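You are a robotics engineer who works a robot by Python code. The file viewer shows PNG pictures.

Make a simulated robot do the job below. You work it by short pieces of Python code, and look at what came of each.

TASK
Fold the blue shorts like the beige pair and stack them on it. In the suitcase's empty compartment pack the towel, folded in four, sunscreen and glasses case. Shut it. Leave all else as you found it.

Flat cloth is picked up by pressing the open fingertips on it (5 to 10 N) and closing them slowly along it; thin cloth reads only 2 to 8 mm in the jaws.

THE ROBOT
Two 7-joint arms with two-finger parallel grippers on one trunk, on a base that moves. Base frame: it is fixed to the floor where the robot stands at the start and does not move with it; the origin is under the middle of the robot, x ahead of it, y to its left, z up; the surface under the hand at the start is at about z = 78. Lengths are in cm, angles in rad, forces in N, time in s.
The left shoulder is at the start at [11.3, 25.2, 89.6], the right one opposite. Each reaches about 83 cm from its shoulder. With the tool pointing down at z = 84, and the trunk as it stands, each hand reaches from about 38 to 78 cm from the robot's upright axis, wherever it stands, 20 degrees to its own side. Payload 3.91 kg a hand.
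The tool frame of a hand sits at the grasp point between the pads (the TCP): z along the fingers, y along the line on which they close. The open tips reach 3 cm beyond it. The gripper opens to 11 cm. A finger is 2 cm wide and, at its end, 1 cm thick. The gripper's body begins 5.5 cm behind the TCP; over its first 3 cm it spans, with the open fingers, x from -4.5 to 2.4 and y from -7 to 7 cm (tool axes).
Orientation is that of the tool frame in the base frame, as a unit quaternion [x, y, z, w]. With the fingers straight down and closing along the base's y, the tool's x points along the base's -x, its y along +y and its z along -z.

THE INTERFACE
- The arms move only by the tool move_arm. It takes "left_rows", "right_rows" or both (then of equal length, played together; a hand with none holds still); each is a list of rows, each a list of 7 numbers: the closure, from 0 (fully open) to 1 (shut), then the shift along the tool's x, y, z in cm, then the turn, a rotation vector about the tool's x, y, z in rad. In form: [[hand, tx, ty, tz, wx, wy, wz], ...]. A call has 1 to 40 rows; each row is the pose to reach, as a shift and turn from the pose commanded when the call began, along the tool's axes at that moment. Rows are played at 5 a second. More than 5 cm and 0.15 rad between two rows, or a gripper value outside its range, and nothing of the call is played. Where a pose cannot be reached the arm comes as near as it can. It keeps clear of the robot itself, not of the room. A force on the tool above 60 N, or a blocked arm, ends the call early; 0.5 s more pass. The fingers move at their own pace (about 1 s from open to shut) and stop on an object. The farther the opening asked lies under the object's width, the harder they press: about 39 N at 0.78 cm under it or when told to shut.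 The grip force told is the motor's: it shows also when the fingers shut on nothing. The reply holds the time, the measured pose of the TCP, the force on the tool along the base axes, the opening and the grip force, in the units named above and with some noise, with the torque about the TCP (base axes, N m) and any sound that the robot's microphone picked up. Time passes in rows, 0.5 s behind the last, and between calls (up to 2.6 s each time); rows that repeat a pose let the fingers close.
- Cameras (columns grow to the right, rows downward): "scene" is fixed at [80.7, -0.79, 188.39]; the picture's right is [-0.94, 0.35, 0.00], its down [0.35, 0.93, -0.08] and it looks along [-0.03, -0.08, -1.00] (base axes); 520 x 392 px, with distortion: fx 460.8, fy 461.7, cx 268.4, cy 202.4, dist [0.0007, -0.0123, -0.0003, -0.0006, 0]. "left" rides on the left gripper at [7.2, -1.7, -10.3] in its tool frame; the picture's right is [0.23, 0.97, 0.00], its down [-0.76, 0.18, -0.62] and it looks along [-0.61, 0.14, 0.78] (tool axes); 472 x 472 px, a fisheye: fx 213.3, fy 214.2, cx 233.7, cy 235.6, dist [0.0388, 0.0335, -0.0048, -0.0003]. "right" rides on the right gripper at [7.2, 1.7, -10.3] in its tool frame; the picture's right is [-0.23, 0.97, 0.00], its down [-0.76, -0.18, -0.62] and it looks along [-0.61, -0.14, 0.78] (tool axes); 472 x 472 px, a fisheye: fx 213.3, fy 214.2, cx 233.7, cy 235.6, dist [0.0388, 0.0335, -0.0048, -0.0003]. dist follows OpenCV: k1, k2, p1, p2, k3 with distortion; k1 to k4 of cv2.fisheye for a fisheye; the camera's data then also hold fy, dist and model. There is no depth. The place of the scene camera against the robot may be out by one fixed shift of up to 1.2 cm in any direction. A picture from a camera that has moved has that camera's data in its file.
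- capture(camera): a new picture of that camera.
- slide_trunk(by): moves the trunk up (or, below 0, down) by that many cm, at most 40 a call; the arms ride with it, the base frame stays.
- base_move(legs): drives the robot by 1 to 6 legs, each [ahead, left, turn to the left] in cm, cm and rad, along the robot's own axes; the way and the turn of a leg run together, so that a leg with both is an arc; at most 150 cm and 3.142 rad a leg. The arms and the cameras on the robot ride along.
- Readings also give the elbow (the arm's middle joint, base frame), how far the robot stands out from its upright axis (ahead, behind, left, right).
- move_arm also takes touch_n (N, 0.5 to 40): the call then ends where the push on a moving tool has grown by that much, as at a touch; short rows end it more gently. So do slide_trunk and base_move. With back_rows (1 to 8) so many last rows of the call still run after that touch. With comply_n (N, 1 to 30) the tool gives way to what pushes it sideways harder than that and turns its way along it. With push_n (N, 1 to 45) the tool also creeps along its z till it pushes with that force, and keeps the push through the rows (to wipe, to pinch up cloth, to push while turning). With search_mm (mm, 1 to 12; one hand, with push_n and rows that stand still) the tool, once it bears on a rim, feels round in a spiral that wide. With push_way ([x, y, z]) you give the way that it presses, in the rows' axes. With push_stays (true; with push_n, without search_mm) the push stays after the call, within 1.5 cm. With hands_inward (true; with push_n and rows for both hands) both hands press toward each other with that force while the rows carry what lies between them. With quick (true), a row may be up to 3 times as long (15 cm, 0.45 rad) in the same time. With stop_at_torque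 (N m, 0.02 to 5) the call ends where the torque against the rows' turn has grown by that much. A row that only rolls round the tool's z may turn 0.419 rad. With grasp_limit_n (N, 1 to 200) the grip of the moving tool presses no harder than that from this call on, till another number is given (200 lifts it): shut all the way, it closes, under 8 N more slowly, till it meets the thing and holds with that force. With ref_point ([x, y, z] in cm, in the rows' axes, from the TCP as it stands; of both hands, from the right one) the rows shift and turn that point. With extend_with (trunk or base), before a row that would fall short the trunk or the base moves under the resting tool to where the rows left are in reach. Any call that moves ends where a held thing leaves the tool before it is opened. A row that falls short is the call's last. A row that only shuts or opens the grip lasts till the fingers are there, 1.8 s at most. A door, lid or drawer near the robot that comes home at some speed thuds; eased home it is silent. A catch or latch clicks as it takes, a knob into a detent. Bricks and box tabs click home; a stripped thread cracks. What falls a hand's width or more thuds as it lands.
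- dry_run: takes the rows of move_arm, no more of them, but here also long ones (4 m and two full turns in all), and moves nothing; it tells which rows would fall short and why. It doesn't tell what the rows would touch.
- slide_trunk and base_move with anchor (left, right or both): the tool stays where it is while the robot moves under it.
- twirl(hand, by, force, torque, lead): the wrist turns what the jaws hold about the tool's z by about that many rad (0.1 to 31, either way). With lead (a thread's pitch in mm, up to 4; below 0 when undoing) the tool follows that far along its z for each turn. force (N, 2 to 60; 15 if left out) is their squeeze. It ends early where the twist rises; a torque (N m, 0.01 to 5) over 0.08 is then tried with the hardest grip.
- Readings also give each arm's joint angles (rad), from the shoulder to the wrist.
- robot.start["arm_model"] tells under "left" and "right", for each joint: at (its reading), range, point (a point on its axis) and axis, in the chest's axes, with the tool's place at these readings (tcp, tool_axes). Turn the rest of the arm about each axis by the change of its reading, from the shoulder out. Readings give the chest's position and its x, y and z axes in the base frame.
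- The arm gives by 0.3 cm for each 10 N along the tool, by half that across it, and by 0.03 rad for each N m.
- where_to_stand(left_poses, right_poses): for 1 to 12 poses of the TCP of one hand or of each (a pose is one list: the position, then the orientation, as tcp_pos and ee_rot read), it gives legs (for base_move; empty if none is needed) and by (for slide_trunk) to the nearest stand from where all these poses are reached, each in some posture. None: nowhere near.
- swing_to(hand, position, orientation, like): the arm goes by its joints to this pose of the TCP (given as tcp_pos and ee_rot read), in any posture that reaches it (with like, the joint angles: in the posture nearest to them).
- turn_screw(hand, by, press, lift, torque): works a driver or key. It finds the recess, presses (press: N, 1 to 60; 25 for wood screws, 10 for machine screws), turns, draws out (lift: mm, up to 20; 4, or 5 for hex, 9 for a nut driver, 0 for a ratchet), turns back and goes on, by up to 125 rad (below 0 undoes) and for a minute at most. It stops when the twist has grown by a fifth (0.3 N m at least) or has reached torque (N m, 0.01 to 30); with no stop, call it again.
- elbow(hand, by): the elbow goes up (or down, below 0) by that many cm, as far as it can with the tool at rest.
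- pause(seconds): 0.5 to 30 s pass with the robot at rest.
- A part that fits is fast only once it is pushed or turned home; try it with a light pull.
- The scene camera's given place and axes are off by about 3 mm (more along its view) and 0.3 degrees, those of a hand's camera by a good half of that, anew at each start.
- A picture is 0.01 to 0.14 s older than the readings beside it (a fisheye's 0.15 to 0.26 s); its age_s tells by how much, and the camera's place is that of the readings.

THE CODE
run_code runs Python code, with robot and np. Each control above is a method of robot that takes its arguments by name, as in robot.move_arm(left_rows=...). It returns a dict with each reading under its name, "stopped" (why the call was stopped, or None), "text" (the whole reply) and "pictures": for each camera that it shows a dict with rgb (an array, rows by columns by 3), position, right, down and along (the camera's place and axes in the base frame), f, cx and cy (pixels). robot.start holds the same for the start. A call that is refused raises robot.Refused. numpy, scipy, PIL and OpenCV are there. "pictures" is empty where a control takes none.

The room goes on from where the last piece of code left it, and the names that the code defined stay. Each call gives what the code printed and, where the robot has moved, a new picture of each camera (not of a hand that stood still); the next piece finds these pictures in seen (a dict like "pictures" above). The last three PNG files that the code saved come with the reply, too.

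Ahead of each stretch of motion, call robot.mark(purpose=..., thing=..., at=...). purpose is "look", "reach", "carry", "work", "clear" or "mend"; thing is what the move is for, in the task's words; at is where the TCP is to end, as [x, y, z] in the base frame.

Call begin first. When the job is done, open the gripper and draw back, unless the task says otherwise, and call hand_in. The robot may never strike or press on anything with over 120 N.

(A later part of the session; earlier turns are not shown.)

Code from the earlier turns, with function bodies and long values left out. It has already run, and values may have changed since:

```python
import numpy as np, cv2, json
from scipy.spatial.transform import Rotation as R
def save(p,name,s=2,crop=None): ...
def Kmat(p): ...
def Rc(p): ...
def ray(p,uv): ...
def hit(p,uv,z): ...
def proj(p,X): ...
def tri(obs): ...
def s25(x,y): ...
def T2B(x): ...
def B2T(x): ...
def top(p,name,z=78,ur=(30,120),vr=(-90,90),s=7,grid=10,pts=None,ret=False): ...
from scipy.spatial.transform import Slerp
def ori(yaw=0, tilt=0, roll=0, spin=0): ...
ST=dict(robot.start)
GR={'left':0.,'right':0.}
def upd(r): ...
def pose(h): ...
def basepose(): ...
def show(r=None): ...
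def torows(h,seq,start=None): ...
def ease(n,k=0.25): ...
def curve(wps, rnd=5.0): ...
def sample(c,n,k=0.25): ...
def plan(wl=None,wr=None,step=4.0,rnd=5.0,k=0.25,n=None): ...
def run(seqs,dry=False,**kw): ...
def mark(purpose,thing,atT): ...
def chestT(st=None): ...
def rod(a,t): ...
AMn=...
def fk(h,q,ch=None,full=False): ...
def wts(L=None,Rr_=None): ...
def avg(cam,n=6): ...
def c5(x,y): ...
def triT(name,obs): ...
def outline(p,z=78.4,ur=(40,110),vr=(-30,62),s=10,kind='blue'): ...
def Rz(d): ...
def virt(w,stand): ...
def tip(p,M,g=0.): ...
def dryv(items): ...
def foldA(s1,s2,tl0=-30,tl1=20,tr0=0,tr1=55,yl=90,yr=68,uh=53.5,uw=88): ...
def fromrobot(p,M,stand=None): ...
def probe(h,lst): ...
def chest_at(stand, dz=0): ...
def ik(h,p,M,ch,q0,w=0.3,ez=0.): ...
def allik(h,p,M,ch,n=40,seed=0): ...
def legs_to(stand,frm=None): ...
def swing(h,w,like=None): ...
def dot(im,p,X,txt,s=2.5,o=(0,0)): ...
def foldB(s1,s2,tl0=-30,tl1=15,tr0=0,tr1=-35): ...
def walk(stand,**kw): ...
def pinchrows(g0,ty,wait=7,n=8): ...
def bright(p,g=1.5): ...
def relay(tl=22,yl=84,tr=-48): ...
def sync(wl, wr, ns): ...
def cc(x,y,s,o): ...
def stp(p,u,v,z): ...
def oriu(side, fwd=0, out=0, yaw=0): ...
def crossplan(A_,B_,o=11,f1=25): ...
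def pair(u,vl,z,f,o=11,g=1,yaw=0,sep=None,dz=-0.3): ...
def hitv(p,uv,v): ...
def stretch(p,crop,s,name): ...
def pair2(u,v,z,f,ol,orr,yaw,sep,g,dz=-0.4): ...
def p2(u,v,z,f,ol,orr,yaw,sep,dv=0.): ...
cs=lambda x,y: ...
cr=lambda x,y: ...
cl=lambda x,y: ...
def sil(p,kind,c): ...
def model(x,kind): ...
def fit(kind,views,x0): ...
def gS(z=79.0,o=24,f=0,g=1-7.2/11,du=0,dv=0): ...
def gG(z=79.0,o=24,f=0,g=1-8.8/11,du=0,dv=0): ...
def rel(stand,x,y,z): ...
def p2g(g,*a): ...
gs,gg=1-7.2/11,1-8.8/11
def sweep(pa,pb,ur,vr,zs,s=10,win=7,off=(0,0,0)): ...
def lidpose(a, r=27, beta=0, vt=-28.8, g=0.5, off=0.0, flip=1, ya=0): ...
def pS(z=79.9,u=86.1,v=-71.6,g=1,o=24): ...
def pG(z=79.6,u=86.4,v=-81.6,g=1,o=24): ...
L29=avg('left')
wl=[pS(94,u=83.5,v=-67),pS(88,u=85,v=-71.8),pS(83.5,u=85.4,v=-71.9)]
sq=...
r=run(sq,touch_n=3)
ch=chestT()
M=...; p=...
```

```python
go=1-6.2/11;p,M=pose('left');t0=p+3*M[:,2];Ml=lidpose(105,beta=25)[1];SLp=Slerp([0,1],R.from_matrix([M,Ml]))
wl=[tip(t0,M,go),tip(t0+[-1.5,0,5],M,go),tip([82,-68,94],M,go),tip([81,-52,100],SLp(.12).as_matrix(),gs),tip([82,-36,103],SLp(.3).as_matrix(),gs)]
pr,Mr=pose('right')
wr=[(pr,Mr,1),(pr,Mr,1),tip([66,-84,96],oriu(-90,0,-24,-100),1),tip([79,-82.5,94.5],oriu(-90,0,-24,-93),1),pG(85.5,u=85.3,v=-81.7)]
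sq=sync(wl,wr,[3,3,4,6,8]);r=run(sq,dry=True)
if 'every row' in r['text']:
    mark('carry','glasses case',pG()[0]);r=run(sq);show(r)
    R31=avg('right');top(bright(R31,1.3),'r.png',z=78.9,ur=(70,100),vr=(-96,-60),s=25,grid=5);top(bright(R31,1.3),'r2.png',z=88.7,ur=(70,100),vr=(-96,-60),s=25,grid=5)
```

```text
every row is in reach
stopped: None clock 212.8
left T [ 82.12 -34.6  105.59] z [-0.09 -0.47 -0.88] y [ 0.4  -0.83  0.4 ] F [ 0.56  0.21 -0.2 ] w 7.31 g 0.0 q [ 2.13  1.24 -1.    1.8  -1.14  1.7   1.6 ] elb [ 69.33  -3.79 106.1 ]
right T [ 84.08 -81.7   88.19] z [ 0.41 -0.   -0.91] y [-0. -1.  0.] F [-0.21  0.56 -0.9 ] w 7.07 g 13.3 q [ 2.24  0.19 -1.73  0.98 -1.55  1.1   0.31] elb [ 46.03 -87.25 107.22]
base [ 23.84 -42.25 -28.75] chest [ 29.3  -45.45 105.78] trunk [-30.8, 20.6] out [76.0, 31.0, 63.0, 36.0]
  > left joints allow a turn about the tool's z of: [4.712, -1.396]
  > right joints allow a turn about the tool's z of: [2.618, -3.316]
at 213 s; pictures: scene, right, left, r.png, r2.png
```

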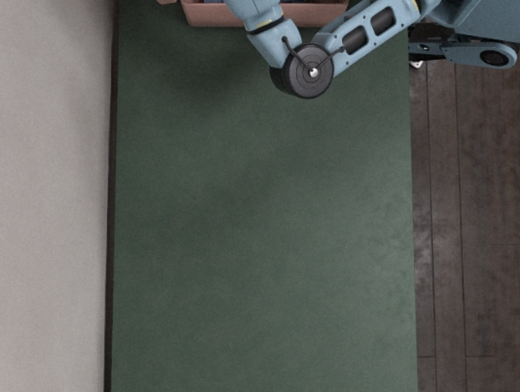

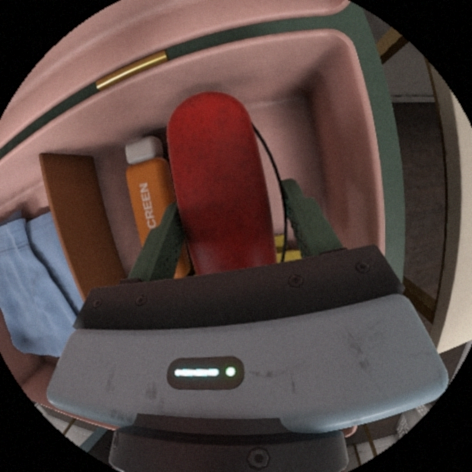

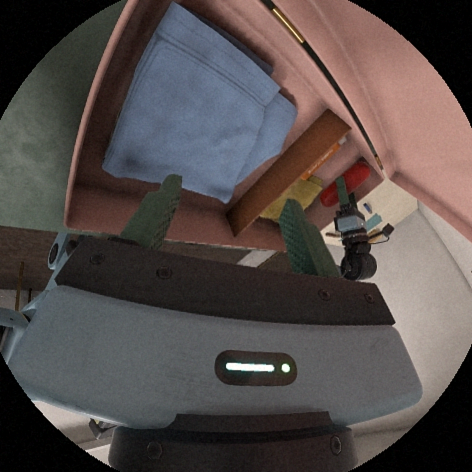

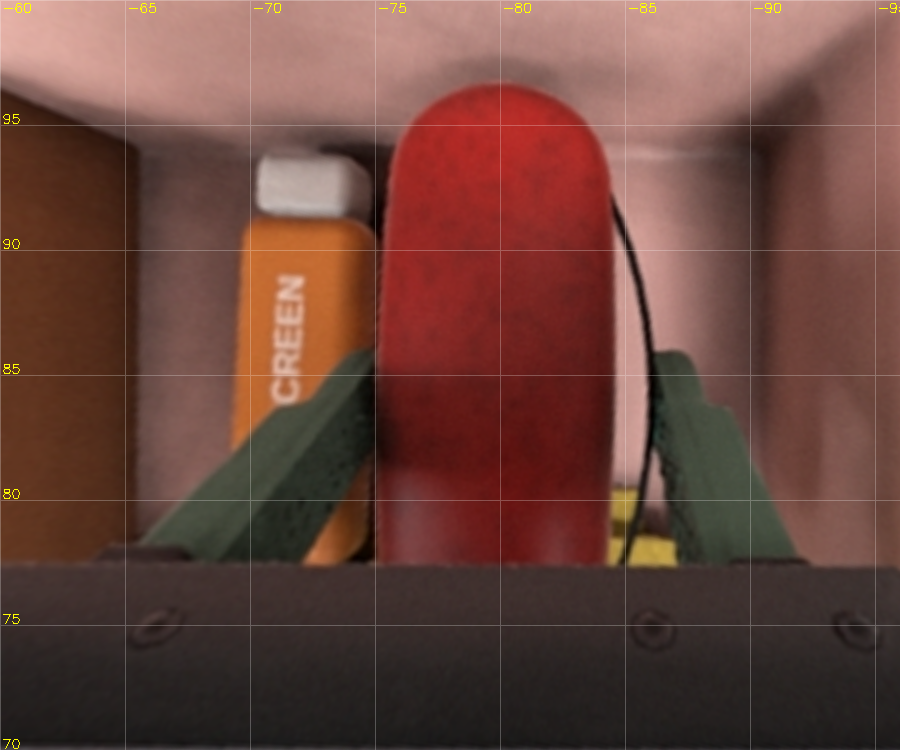

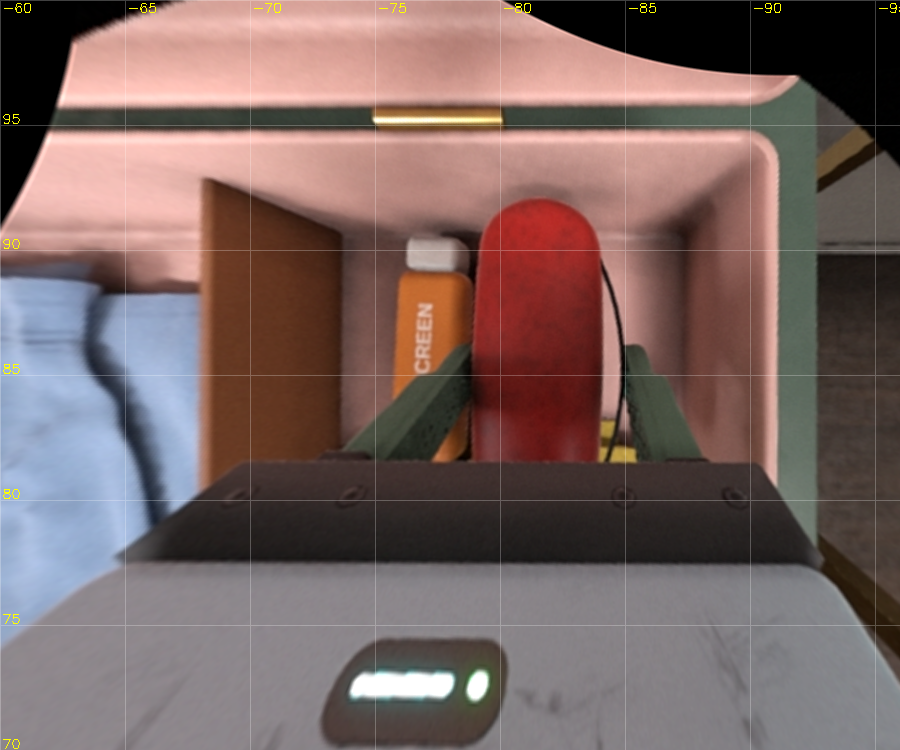

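```python
k_=dict(u=85.9,v=-82.4)
sq={'right':[pG(84.3,u=85.6,v=-82.1),pG(82.5,**k_),pG(81.3,**k_)]+[pG(z,**k_) for z in(80.8,80.4,80.1,79.8,79.5,79.2,78.9)]}
r=run(sq,touch_n=3);show(r)
p,M=pose('right');print(p+3*M[:,2])
```

```text
stopped: stopped in row 10 (right hand): the force on the tool changed by as much as was asked; the commanded pose now lies on the row's line, as far along as the tool got clock 216.5
left T [ 82.11 -34.6  105.59] z [-0.09 -0.47 -0.88] y [ 0.4  -0.83  0.4 ] F [ 0.47  0.17 -0.2 ] w 7.31 g 0.1 q [ 2.13  1.24 -1.    1.8  -1.14  1.7   1.6 ] elb [ 69.33  -3.79 106.1 ]
right T [ 84.7  -82.34  82.26] z [ 0.41 -0.   -0.91] y [ 0. -1.  0.] F [0.12 0.26 0.6 ] w 7.07 g 12.7 q [ 2.14  0.16 -1.75  0.9  -1.58  1.02  0.27] elb [ 46.65 -86.37 103.8 ]
base [ 23.84 -42.25 -28.75] chest [ 29.28 -45.43 105.78] trunk [-30.9, 20.6] out [77.0, 31.0, 63.0, 34.0]
  > right joints allow a turn about the tool's z of: [2.618, -3.142]
  > stopped in row 10 (right hand): the force on the tool changed by as much as was asked; the commanded pose now lies on the row's line, as far along as the tool got
[ 85.91 -82.34  79.52]
at 216 s; pictures: scene, right
```

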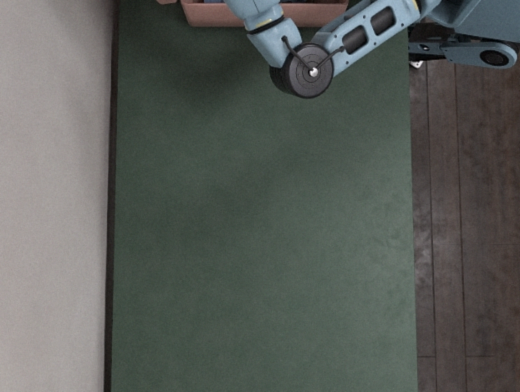

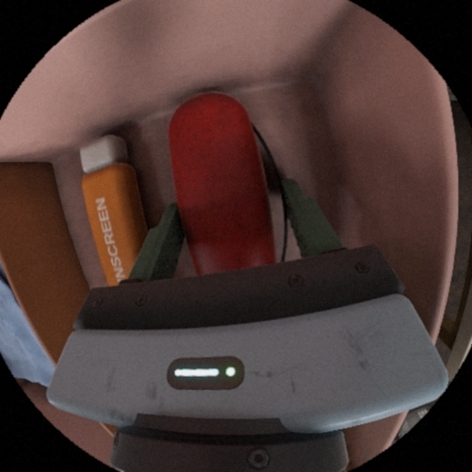

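```python
p,M=pose('right');t0=p+3*M[:,2];go=1-8.4/11
MF=ori(90,-14)
wr=[tip(t0,M,go),tip(t0+[-1.2,0.2,5.5],M,go),tip([80,-82.5,91],ori(150,-20),0.55),tip([72,-85.5,89],ori(100,-15),0.97),tip([70.2,-87.3,84],MF,1)]
sq=sync(None,wr,[3,4,5,7,5]);r=run(sq,dry=True)
if 'every row' in r['text']:
    mark('mend','short corner of the towel',wr[-1][0]);r=run(sq,grasp_limit_n=200);show(r)
    R32=avg('right',12);top(bright(R32,1.5),'r.png',z=78.9,ur=(58,96),vr=(-95,-62),s=28,grid=5)
```

```text
every row is in reach
stopped: None clock 222.2
left T [ 82.12 -34.61 105.6 ] z [-0.09 -0.47 -0.88] y [ 0.4  -0.83  0.4 ] F [0.41 0.04 0.1 ] w 7.31 g 0.1 q [ 2.14  1.23 -1.    1.8  -1.14  1.71  1.6 ] elb [ 69.43  -3.84 106.1 ]
right T [ 70.22 -86.64  86.85] z [ 0.   -0.24 -0.97] y [-1.  0. -0.] F [0.09 0.03 0.2 ] w 0.0 g 30.6 q [ 2.36  0.38 -1.89  1.37 -1.55  1.49  2.03] elb [ 41.3  -92.08 110.28]
base [ 23.84 -42.25 -28.75] chest [ 29.3  -45.45 105.71] trunk [-30.9, 20.6] out [67.0, 31.0, 63.0, 42.0]
  > right joints allow a turn about the tool's z of: [0.873, -4.887]
at 222 s; pictures: scene, right, r.png
```

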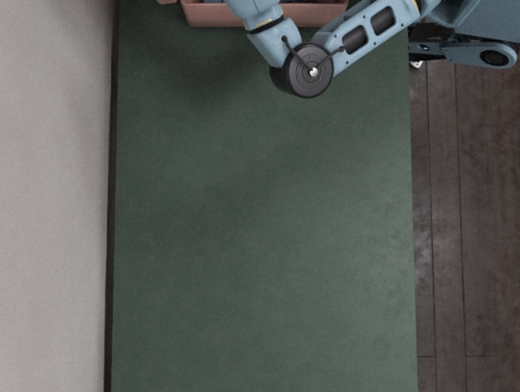

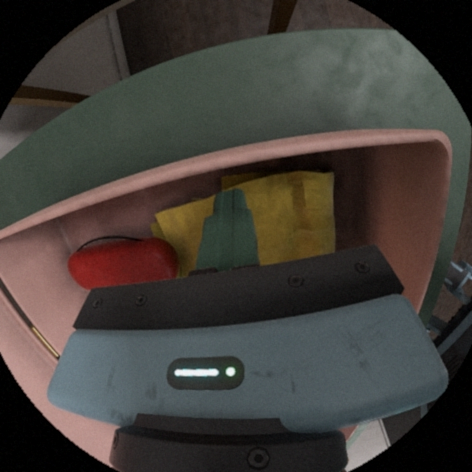

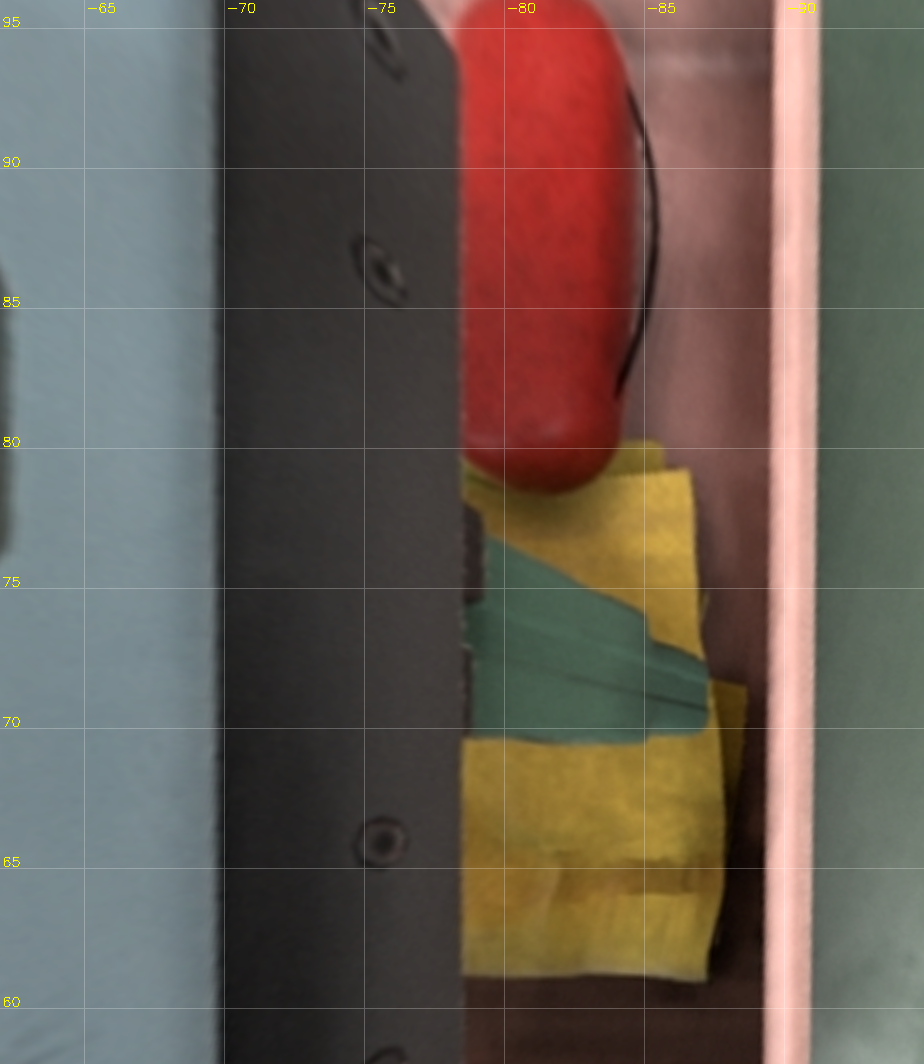

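```python
sq={'right':[tip([70.2,-88.1,82.5],MF,1),tip([70.15,-88.5,81],MF,1),tip([70.1,-88.6,80.1],MF,1),tip([70.1,-88.6,79.8],MF,1)]}
mark('mend','short corner of the towel',tip([74,-88.6,79],MF)[0]);r=run(sq);show(r)
p,M=pose('right');R33=avg('right',6);save(bright(R33,1.8),'r0.png',6,(140,130,340,260))
```

```text
stopped: None clock 223.3
left T [ 82.12 -34.61 105.59] z [-0.09 -0.47 -0.88] y [ 0.4  -0.83  0.4 ] F [ 0.49  0.4  -0.2 ] w 7.31 g 0.0 q [ 2.14  1.23 -1.    1.8  -1.14  1.71  1.6 ] elb [ 69.43  -3.84 106.1 ]
right T [ 70.05 -87.85  82.73] z [-0.   -0.25 -0.97] y [-1. -0.  0.] F [-0.42  0.27  0.3 ] w 0.0 g 30.7 q [ 2.29  0.39 -1.91  1.35 -1.6   1.43  2.02] elb [ 41.45 -92.45 108.1 ]
base [ 23.84 -42.25 -28.75] chest [ 29.3  -45.44 105.71] trunk [-30.9, 20.6] out [68.0, 31.0, 63.0, 43.0]
  > right joints allow a turn about the tool's z of: [0.873, -4.887]
at 223 s; pictures: scene, right, r0.png
```

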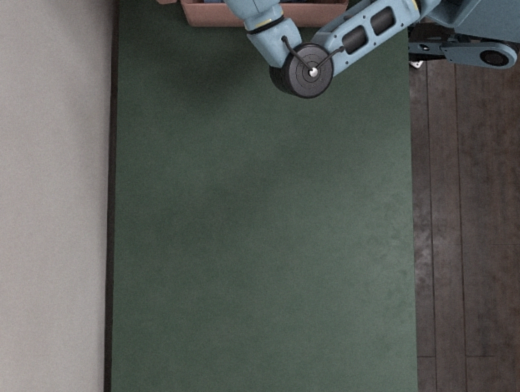

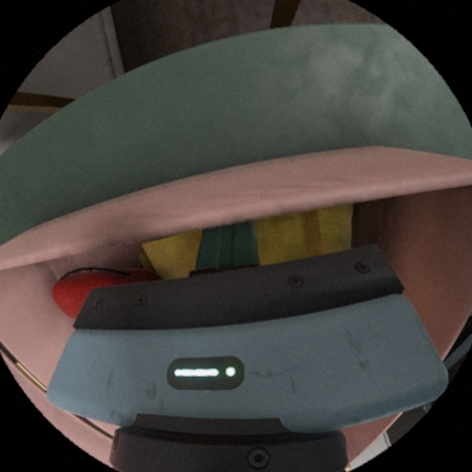

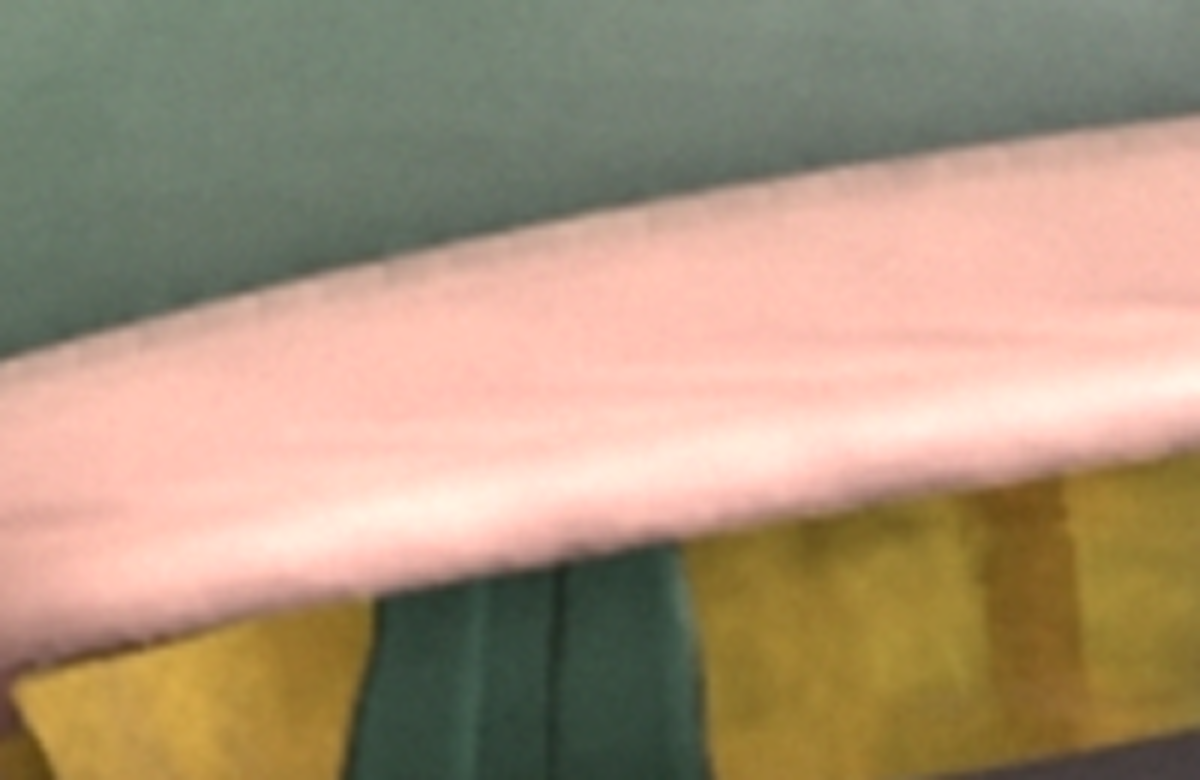

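```python
p,M=pose('right');pw=[float(a) for a in M.T@[0,0,-1]];d=M.T@[1,0,0]
rows=[[1,0,0,0,0,0,0]]*6+[[1]+[float(a) for a in d*s]+[0,0,0] for s in np.arange(1,9)/8*3.9]
r=upd(robot.move_arm(right_rows=rows,push_n=4,push_way=pw));show(r)
p,M=pose('right');t0=p+3*M[:,2];print(t0)
sq=sync(None,[tip(t0+[0,0,1.5],MF,1),tip([t0[0]+1,-87.2,85],MF,1)],[2,3]);r=run(sq);show(r)
R34=avg('right',12);top(bright(R34,1.5),'r.png',z=78.9,ur=(58,96),vr=(-95,-62),s=28,grid=5)
```

```text
stopped: None clock 226.5
left T [ 82.09 -34.59 105.61] z [-0.09 -0.46 -0.88] y [ 0.4  -0.83  0.4 ] F [ 0.49  0.4  -0.3 ] w 7.31 g 0.0 q [ 2.14  1.23 -1.    1.8  -1.14  1.71  1.6 ] elb [ 69.43  -3.84 106.1 ]
right T [ 73.94 -87.87  82.02] z [ 0.   -0.25 -0.97] y [-1. -0.  0.] F [-1.7  -0.31  3.4 ] w 0.0 g 30.6 q [ 2.24  0.27 -1.9   1.11 -1.59  1.42  1.92] elb [ 44.48 -89.41 106.69]
base [ 23.84 -42.25 -28.75] chest [ 29.27 -45.43 105.72] trunk [-30.9, 20.6] out [71.0, 32.0, 63.0, 39.0]
  > right joints allow a turn about the tool's z of: [1.047, -4.887]
[ 73.94 -88.61  79.11]
stopped: None clock 228.0
left T [ 82.12 -34.61 105.6 ] z [-0.09 -0.47 -0.88] y [ 0.4  -0.83  0.4 ] F [ 0.43  0.27 -0.3 ] w 7.31 g 0.1 q [ 2.14  1.23 -1.    1.8  -1.14  1.71  1.6 ] elb [ 69.43  -3.84 106.1 ]
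right T [ 74.99 -86.48  87.66] z [-0.   -0.24 -0.97] y [-1.  0.  0.] F [-0.62  0.52 -0.3 ] w 0.0 g 29.8 q [ 2.32  0.23 -1.85  1.07 -1.54  1.52  1.9 ] elb [ 45.02 -88.26 109.31]
base [ 23.84 -42.25 -28.75] chest [ 29.29 -45.44 105.71] trunk [-30.9, 20.6] out [71.0, 31.0, 63.0, 37.0]
  > right joints allow a turn about the tool's z of: [1.047, -4.887]
at 228 s; pictures: scene, right, r.png
```

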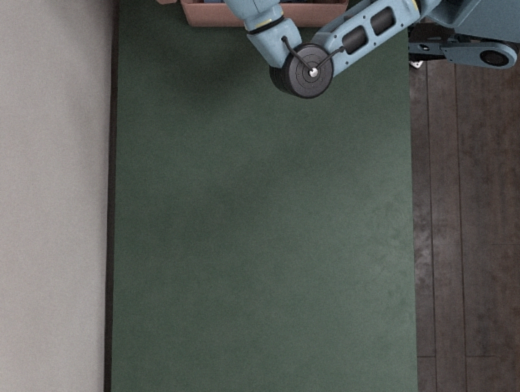

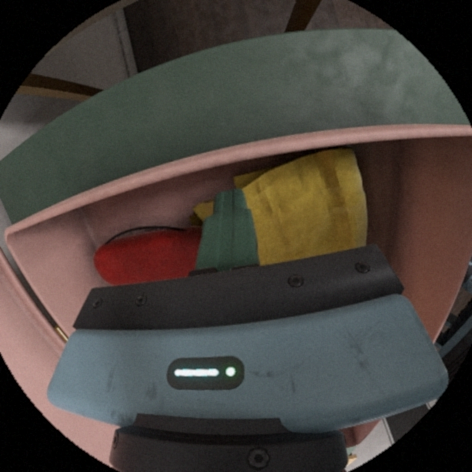

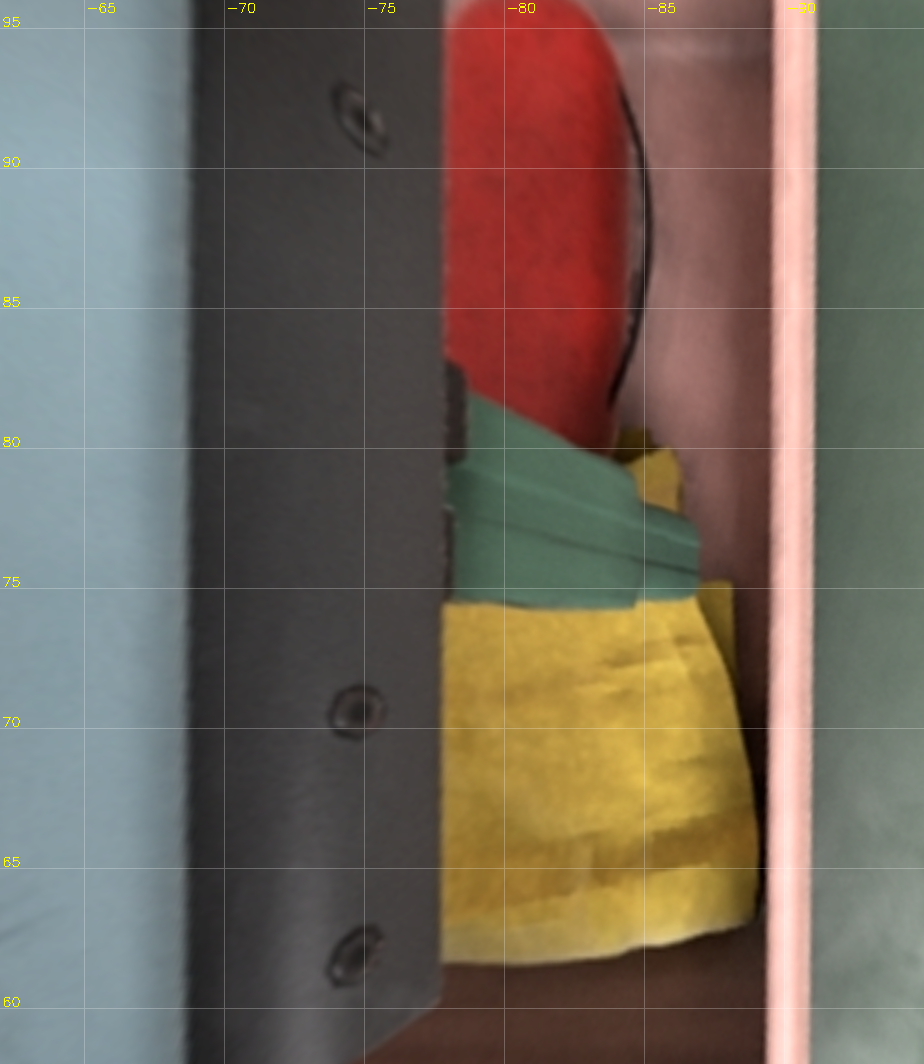

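```python
sq=sync(None,[tip([74.0,-88.0,81.5],MF,1),tip([73.8,-88.25,79.7],MF,1)],[2,2])
mark('mend','short corner of the towel',tip([76.6,-88.2,79],MF)[0]);r=run(sq)
p,M=pose('right');pw=[float(a) for a in M.T@[0,0,-1]];d=M.T@[1,0.08,0]
rows=[[1,0,0,0,0,0,0]]*5+[[1]+[float(a) for a in d*s]+[0,0,0] for s in np.arange(1,7)/6*2.8]
r=upd(robot.move_arm(right_rows=rows,push_n=4,push_way=pw));show(r)
p,M=pose('right');t0=p+3*M[:,2];print(t0)
sq=sync(None,[tip(t0+[0,0,1.5],MF,1),tip([t0[0]-2,-86.5,86],MF,1),tip([68,-85,94],ori(100,-10),1)],[2,3,5]);mark('clear','towel',sq['right'][-1][0]);r=run(sq);show(r)
R35=avg('right',12);top(bright(R35,1.5),'r.png',z=79.5,ur=(56,98),vr=(-95,-60),s=26,grid=5)
L35=avg('left',8);save(bright(L35,1.4),'l.png',6,(210,90,400,250))
```

```text
stopped: None clock 232.0
left T [ 82.1  -34.61 105.61] z [-0.09 -0.46 -0.88] y [ 0.4  -0.83  0.4 ] F [ 0.41  0.04 -0.2 ] w 7.31 g 0.0 q [ 2.14  1.23 -1.    1.8  -1.14  1.71  1.6 ] elb [ 69.43  -3.84 106.1 ]
right T [ 76.56 -87.32  82.14] z [-0.   -0.24 -0.97] y [-1.  0.  0.] F [-0.5   0.77  1.  ] w 0.0 g 30.4 q [ 2.21  0.17 -1.87  0.93 -1.59  1.44  1.84] elb [ 46.45 -86.66 105.81]
base [ 23.84 -42.25 -28.75] chest [ 29.28 -45.43 105.71] trunk [-30.9, 20.6] out [73.0, 31.0, 63.0, 35.0]
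  > right joints allow a turn about the tool's z of: [1.047, -4.712]
[ 76.55 -88.04  79.23]
stopped: None clock 234.5
left T [ 82.14 -34.6  105.58] z [-0.09 -0.47 -0.88] y [ 0.4  -0.82  0.4 ] F [ 0.5   0.08 -0.2 ] w 7.31 g 0.0 q [ 2.14  1.23 -1.    1.8  -1.14  1.71  1.6 ] elb [ 69.43  -3.84 106.1 ]
right T [ 67.9  -84.53  96.95] z [ 0.03 -0.17 -0.98] y [-0.98 -0.18 -0.  ] F [-0.16  0.15 -0.2 ] w 0.0 g 30.4 q [ 2.48  0.46 -1.72  1.47 -1.45  1.64  1.88] elb [ 38.8  -93.13 114.1 ]
base [ 23.84 -42.25 -28.75] chest [ 29.32 -45.44 105.71] trunk [-30.9, 20.6] out [64.0, 31.0, 63.0, 44.0]
  > right joints allow a turn about the tool's z of: [1.047, -4.887]
at 235 s; pictures: scene, right, r.png, l.png
```

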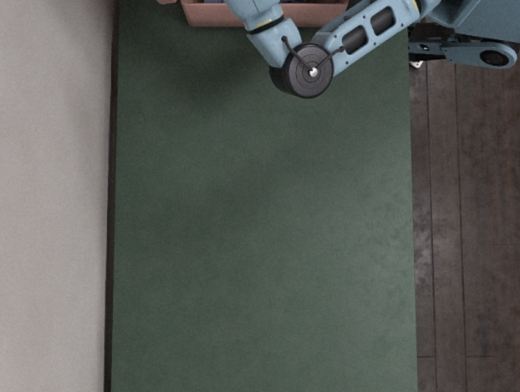

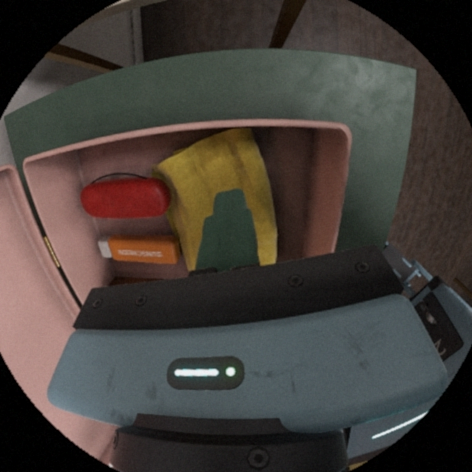

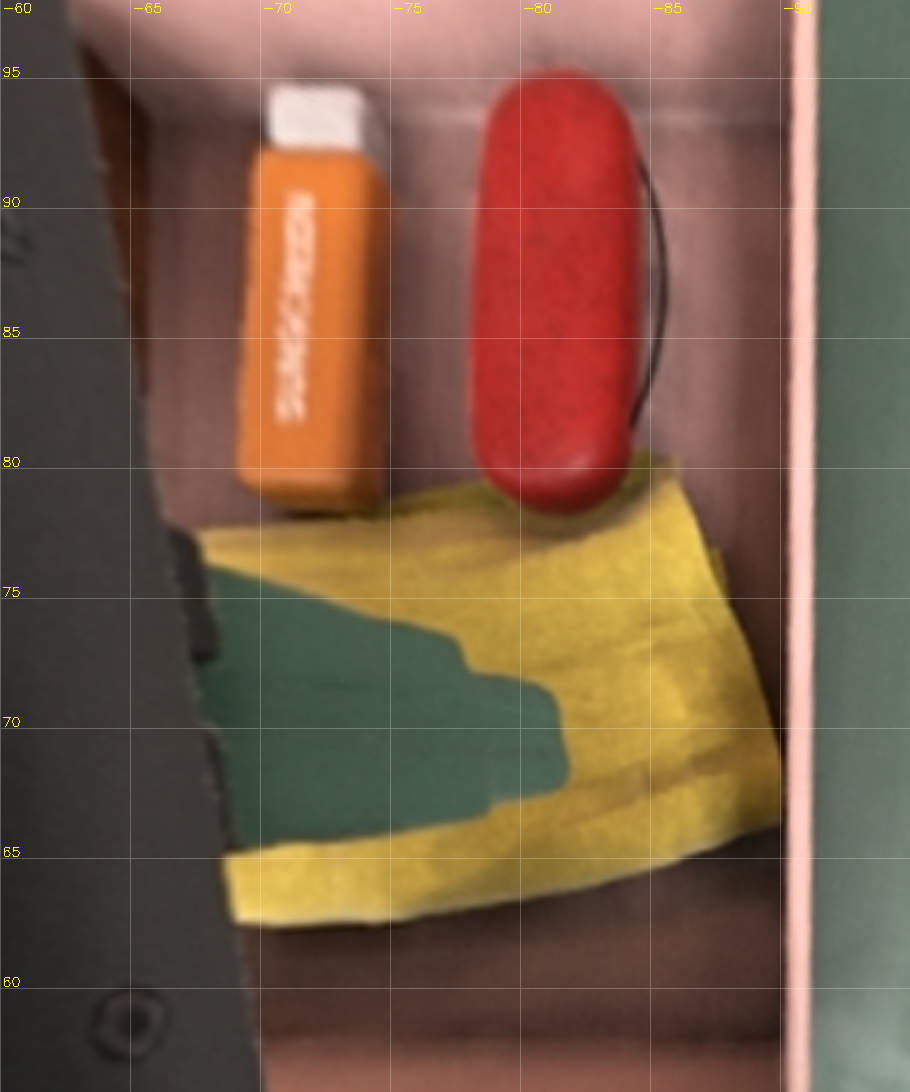

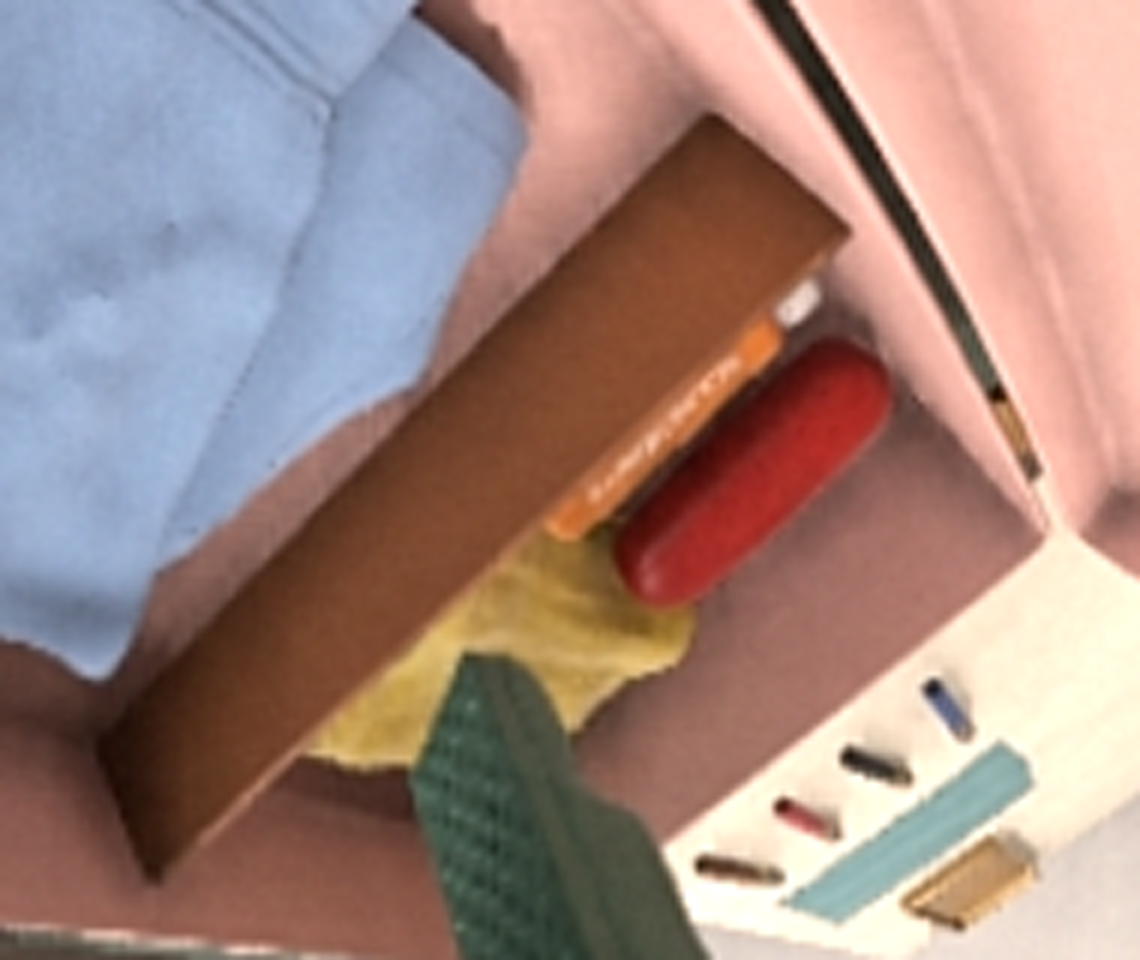

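```python
print(pose('left')); print(pose('right')); print(GR)
```

```text
(array([ 82.14, -34.6 , 105.58]), array([[ 0.91,  0.4 , -0.09],
       [ 0.32, -0.82, -0.47],
       [-0.26,  0.4 , -0.88]]))
(array([ 67.9 , -84.53,  96.95]), array([[ 0.17, -0.98,  0.03],
       [-0.97, -0.18, -0.17],
       [ 0.18, -0.  , -0.98]]))
{'left': np.float64(0.34545454545454546), 'right': np.float64(1.0)}
at 235 s; pictures: none, as the robot has not moved
```

```python
pl=avg('left',4);pr=avg('right',4);ps=avg('scene',4)
save(pl,'l.png',2);save(pr,'r.png',2);save(ps,'s.png',2)
show()
```

```text
left T [ 82.14 -34.6  105.58] z [-0.09 -0.47 -0.88] y [ 0.4  -0.82  0.4 ] F [ 0.5   0.08 -0.2 ] w 7.31 g 0.0 q [ 2.14  1.23 -1.    1.8  -1.14  1.71  1.6 ] elb [ 69.43  -3.84 106.1 ]
right T [ 67.9  -84.53  96.95] z [ 0.03 -0.17 -0.98] y [-0.98 -0.18 -0.  ] F [-0.16  0.15 -0.2 ] w 0.0 g 30.4 q [ 2.48  0.46 -1.72  1.47 -1.45  1.64  1.88] elb [ 38.8  -93.13 114.1 ]
base [ 23.84 -42.25 -28.75] chest [ 29.32 -45.44 105.71] trunk [-30.9, 20.6] out [64.0, 31.0, 63.0, 44.0]
at 235 s; pictures: l.png, r.png, s.png
```

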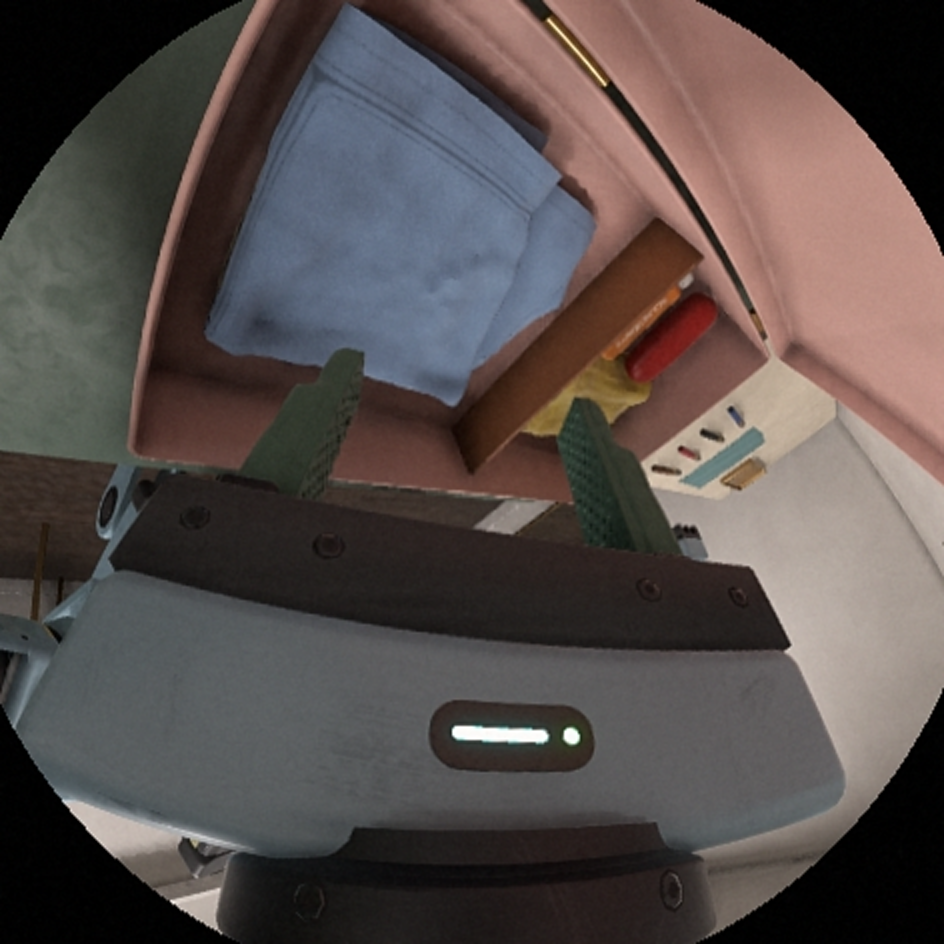

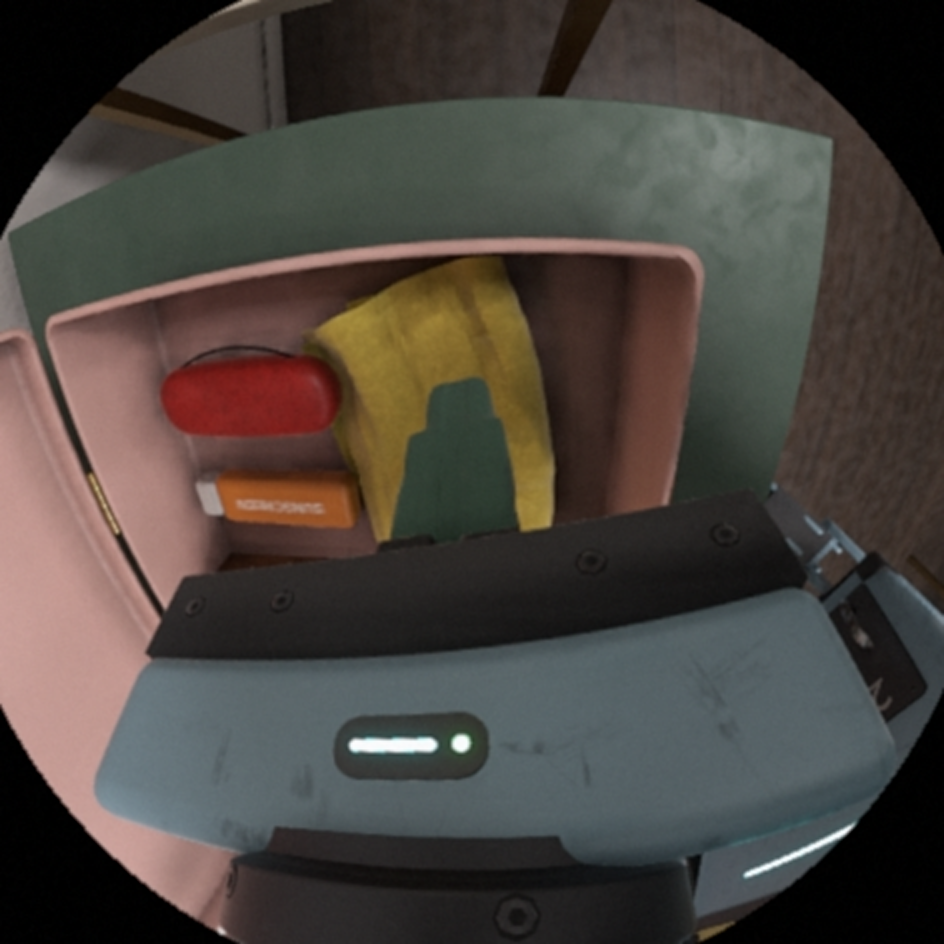

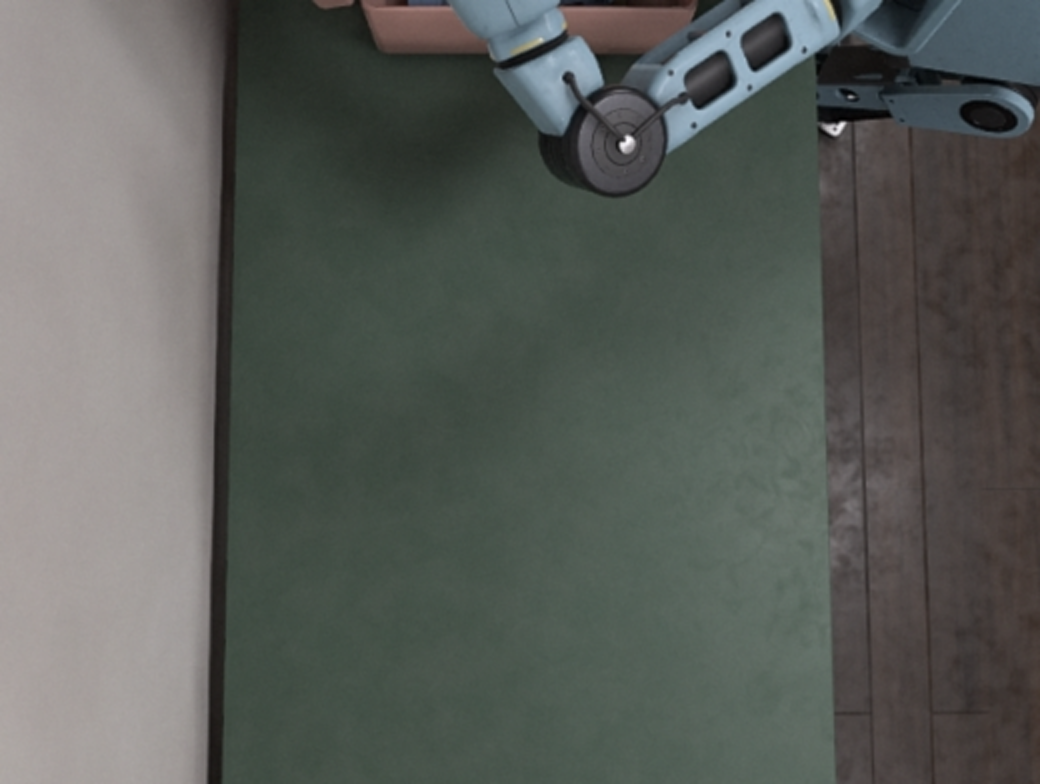

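```python
for ya in(-8,0,8):
    w=lidpose(105,24,25,-28.8,.5,0,1,ya);print(ya,w[0],w[1][:,2],w[1][:,1],w[1][:,0])
for beta,ya,r in[(25,0,24),(25,-8,24),(25,8,24),(15,-8,24),(15,8,24),(10,0,24)]:
    print('---',beta,ya,r)
    Wp=lidpose(105,r,beta,-22.5,.3,0,1,ya)
    p,M=pose('left');Mm=Slerp([0,1],R.from_matrix([M,Wp[1]]))(0.6).as_matrix()
    sq={'left':[(np.array([88,-20,108.]),Mm,.3),Wp]+[lidpose(a,r,beta,-28.8,.5,0,1,ya) for a in(105,90,75,60,45,30,15,2)]+[lidpose(2,r,beta,-20,.5,0,1,ya)]}
    run(sq,dry=True)
```

```text
-8 [104.38 -26.11 110.22] [-0.01 -0.9   0.44] [ 0.96 -0.14 -0.26] [-0.29 -0.42 -0.86]
0 [104.01 -26.08 110.31] [ 0.11 -0.91  0.41] [ 0.97  0.   -0.26] [-0.23 -0.42 -0.88]
8 [103.65 -26.11 110.41] [ 0.23 -0.9   0.38] [ 0.96  0.14 -0.26] [-0.18 -0.42 -0.89]
--- 25 0 24
every row is in reach
--- 25 -8 24
left hand would fall short: row 2 (row 2: the arm is stretched; short by 2.6 cm and 0.122 rad; another posture of the arm reaches the last pose; with extend_with the robot looks for a place from which the rows are in reach)
--- 25 8 24
every row is in reach
--- 15 -8 24
left hand would fall short: row 2, 3 (row 2: joint 6 at its end (1 is at the shoulder); short by 4.7 cm and 0.192 rad; another posture of the arm reaches the last pose; with extend_with the robot looks for a place from which the rows are in reach)
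--- 15 8 24
every row is in reach
--- 10 0 24
left hand would fall short: row 2 (row 2: the arm is stretched; short by 1.1 cm and 0.035 rad; another posture of the arm reaches the last pose; with extend_with the robot looks for a place from which the rows are in reach)
at 235 s; pictures: scene
```

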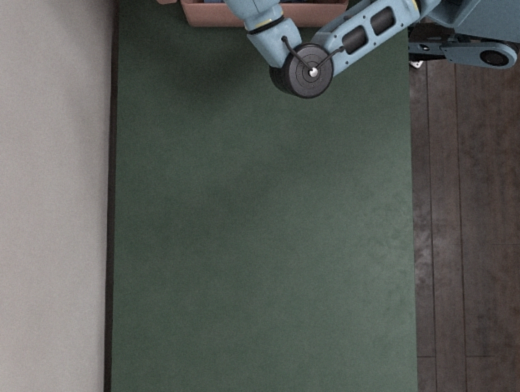

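```python
for beta,ya,r in[(20,8,27),(20,10,29),(25,10,30),(20,12,31)]:
    print('---',beta,ya,r)
    Wp=lidpose(105,r,beta,-23,.3,0,1,ya)
    p,M=pose('left');Mm=Slerp([0,1],R.from_matrix([M,Wp[1]]))(0.6).as_matrix()
    arc=[lidpose(a,r,beta,-28.8,.5,0,1,ya*a/105) for a in(105,90,75,60,45,30,15,2)]
    sq={'left':[(np.array([88,-20,108.]),Mm,.3),Wp]+arc+[lidpose(2,r,beta,-20,.5,0,1,0)]}
    run(sq,dry=True)
q=np.array(ST['left_joint angles']);ch=chestT()
beta,ya,r=20,8,27
Wp=lidpose(105,r,beta,-23,.3,0,1,ya)
arc=[lidpose(a,r,beta,-28.8,.5,0,1,ya*a/105) for a in(105,90,75,60,45,30,15,2)]
for w in [(np.array([88,-20,108.]),Mm,.3),Wp]+arc:
    q,e=ik('left',w[0],w[1],ch,q);P_,M_,pts,_=fk('left',q,ch,True)
    print(round(e,2),q,'elb',pts[3],'wr',pts[5],pts[6])
print(AMn['left']['rg'].T)
```

```text
--- 20 8 27
every row is in reach
--- 20 10 29
every row is in reach
--- 25 10 30
every row is in reach
--- 20 12 31
every row is in reach
0.0 [ 2.    1.62 -1.22  1.41 -0.24  1.42  1.55] elb [ 60.15   4.45 105.45] wr [ 89.85  -1.41 111.46] [ 89.31  -6.78 110.46]
0.01 [ 2.01  1.22 -1.17  0.78  0.04  1.28  1.92] elb [ 69.84  -4.37 103.86] wr [100.38  -2.53 107.92] [101.56  -7.64 109.55]
0.0 [ 1.99  1.21 -1.17  0.95  0.06  1.1   1.88] elb [ 70.08  -4.71 103.43] wr [100.39  -8.32 107.92] [101.57 -13.44 109.55]
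0.0 [ 1.89  1.38 -1.13  1.26  0.2   1.06  1.57] elb [ 66.31  -0.31 103.59] wr [ 95.74  -8.27 108.38] [ 96.35 -13.4  110.26]
0.0 [ 1.84  1.54 -1.16  1.51  0.34  1.09  1.22] elb [ 62.49   2.92 104.58] wr [ 91.1   -8.23 107.73] [ 91.11 -13.36 109.68]
0.0 [ 1.82  1.67 -1.24  1.71  0.4   1.16  0.87] elb [ 58.92   5.14 105.7 ] wr [ 86.76  -8.19 105.99] [ 86.17 -13.34 107.83]
0.0 [ 1.82  1.77 -1.34  1.86  0.38  1.24  0.52] elb [ 55.99   6.53 106.49] wr [ 82.94  -8.16 103.28] [ 81.82 -13.31 104.83]
0.0 [ 1.81  1.84 -1.46  1.97  0.29  1.29  0.17] elb [ 54.08   7.24 106.87] wr [79.87 -8.14 99.74] [ 78.34 -13.3  100.86]
0.0 [ 1.79  1.85 -1.59  2.01  0.16  1.29 -0.18] elb [ 53.55   7.43 106.79] wr [77.73 -8.13 95.57] [ 75.93 -13.29  96.16]
0.0 [ 1.77  1.82 -1.69  2.    0.06  1.26 -0.49] elb [ 54.3    7.2  106.29] wr [76.71 -8.12 91.62] [ 74.83 -13.29  91.7 ]
[[-1.15 -0.4  -2.57  0.03 -2.86 -2.01 -3.  ]
 [ 2.97  2.57  2.57  2.51  2.86  2.01  3.  ]]
at 235 s; pictures: scene
```

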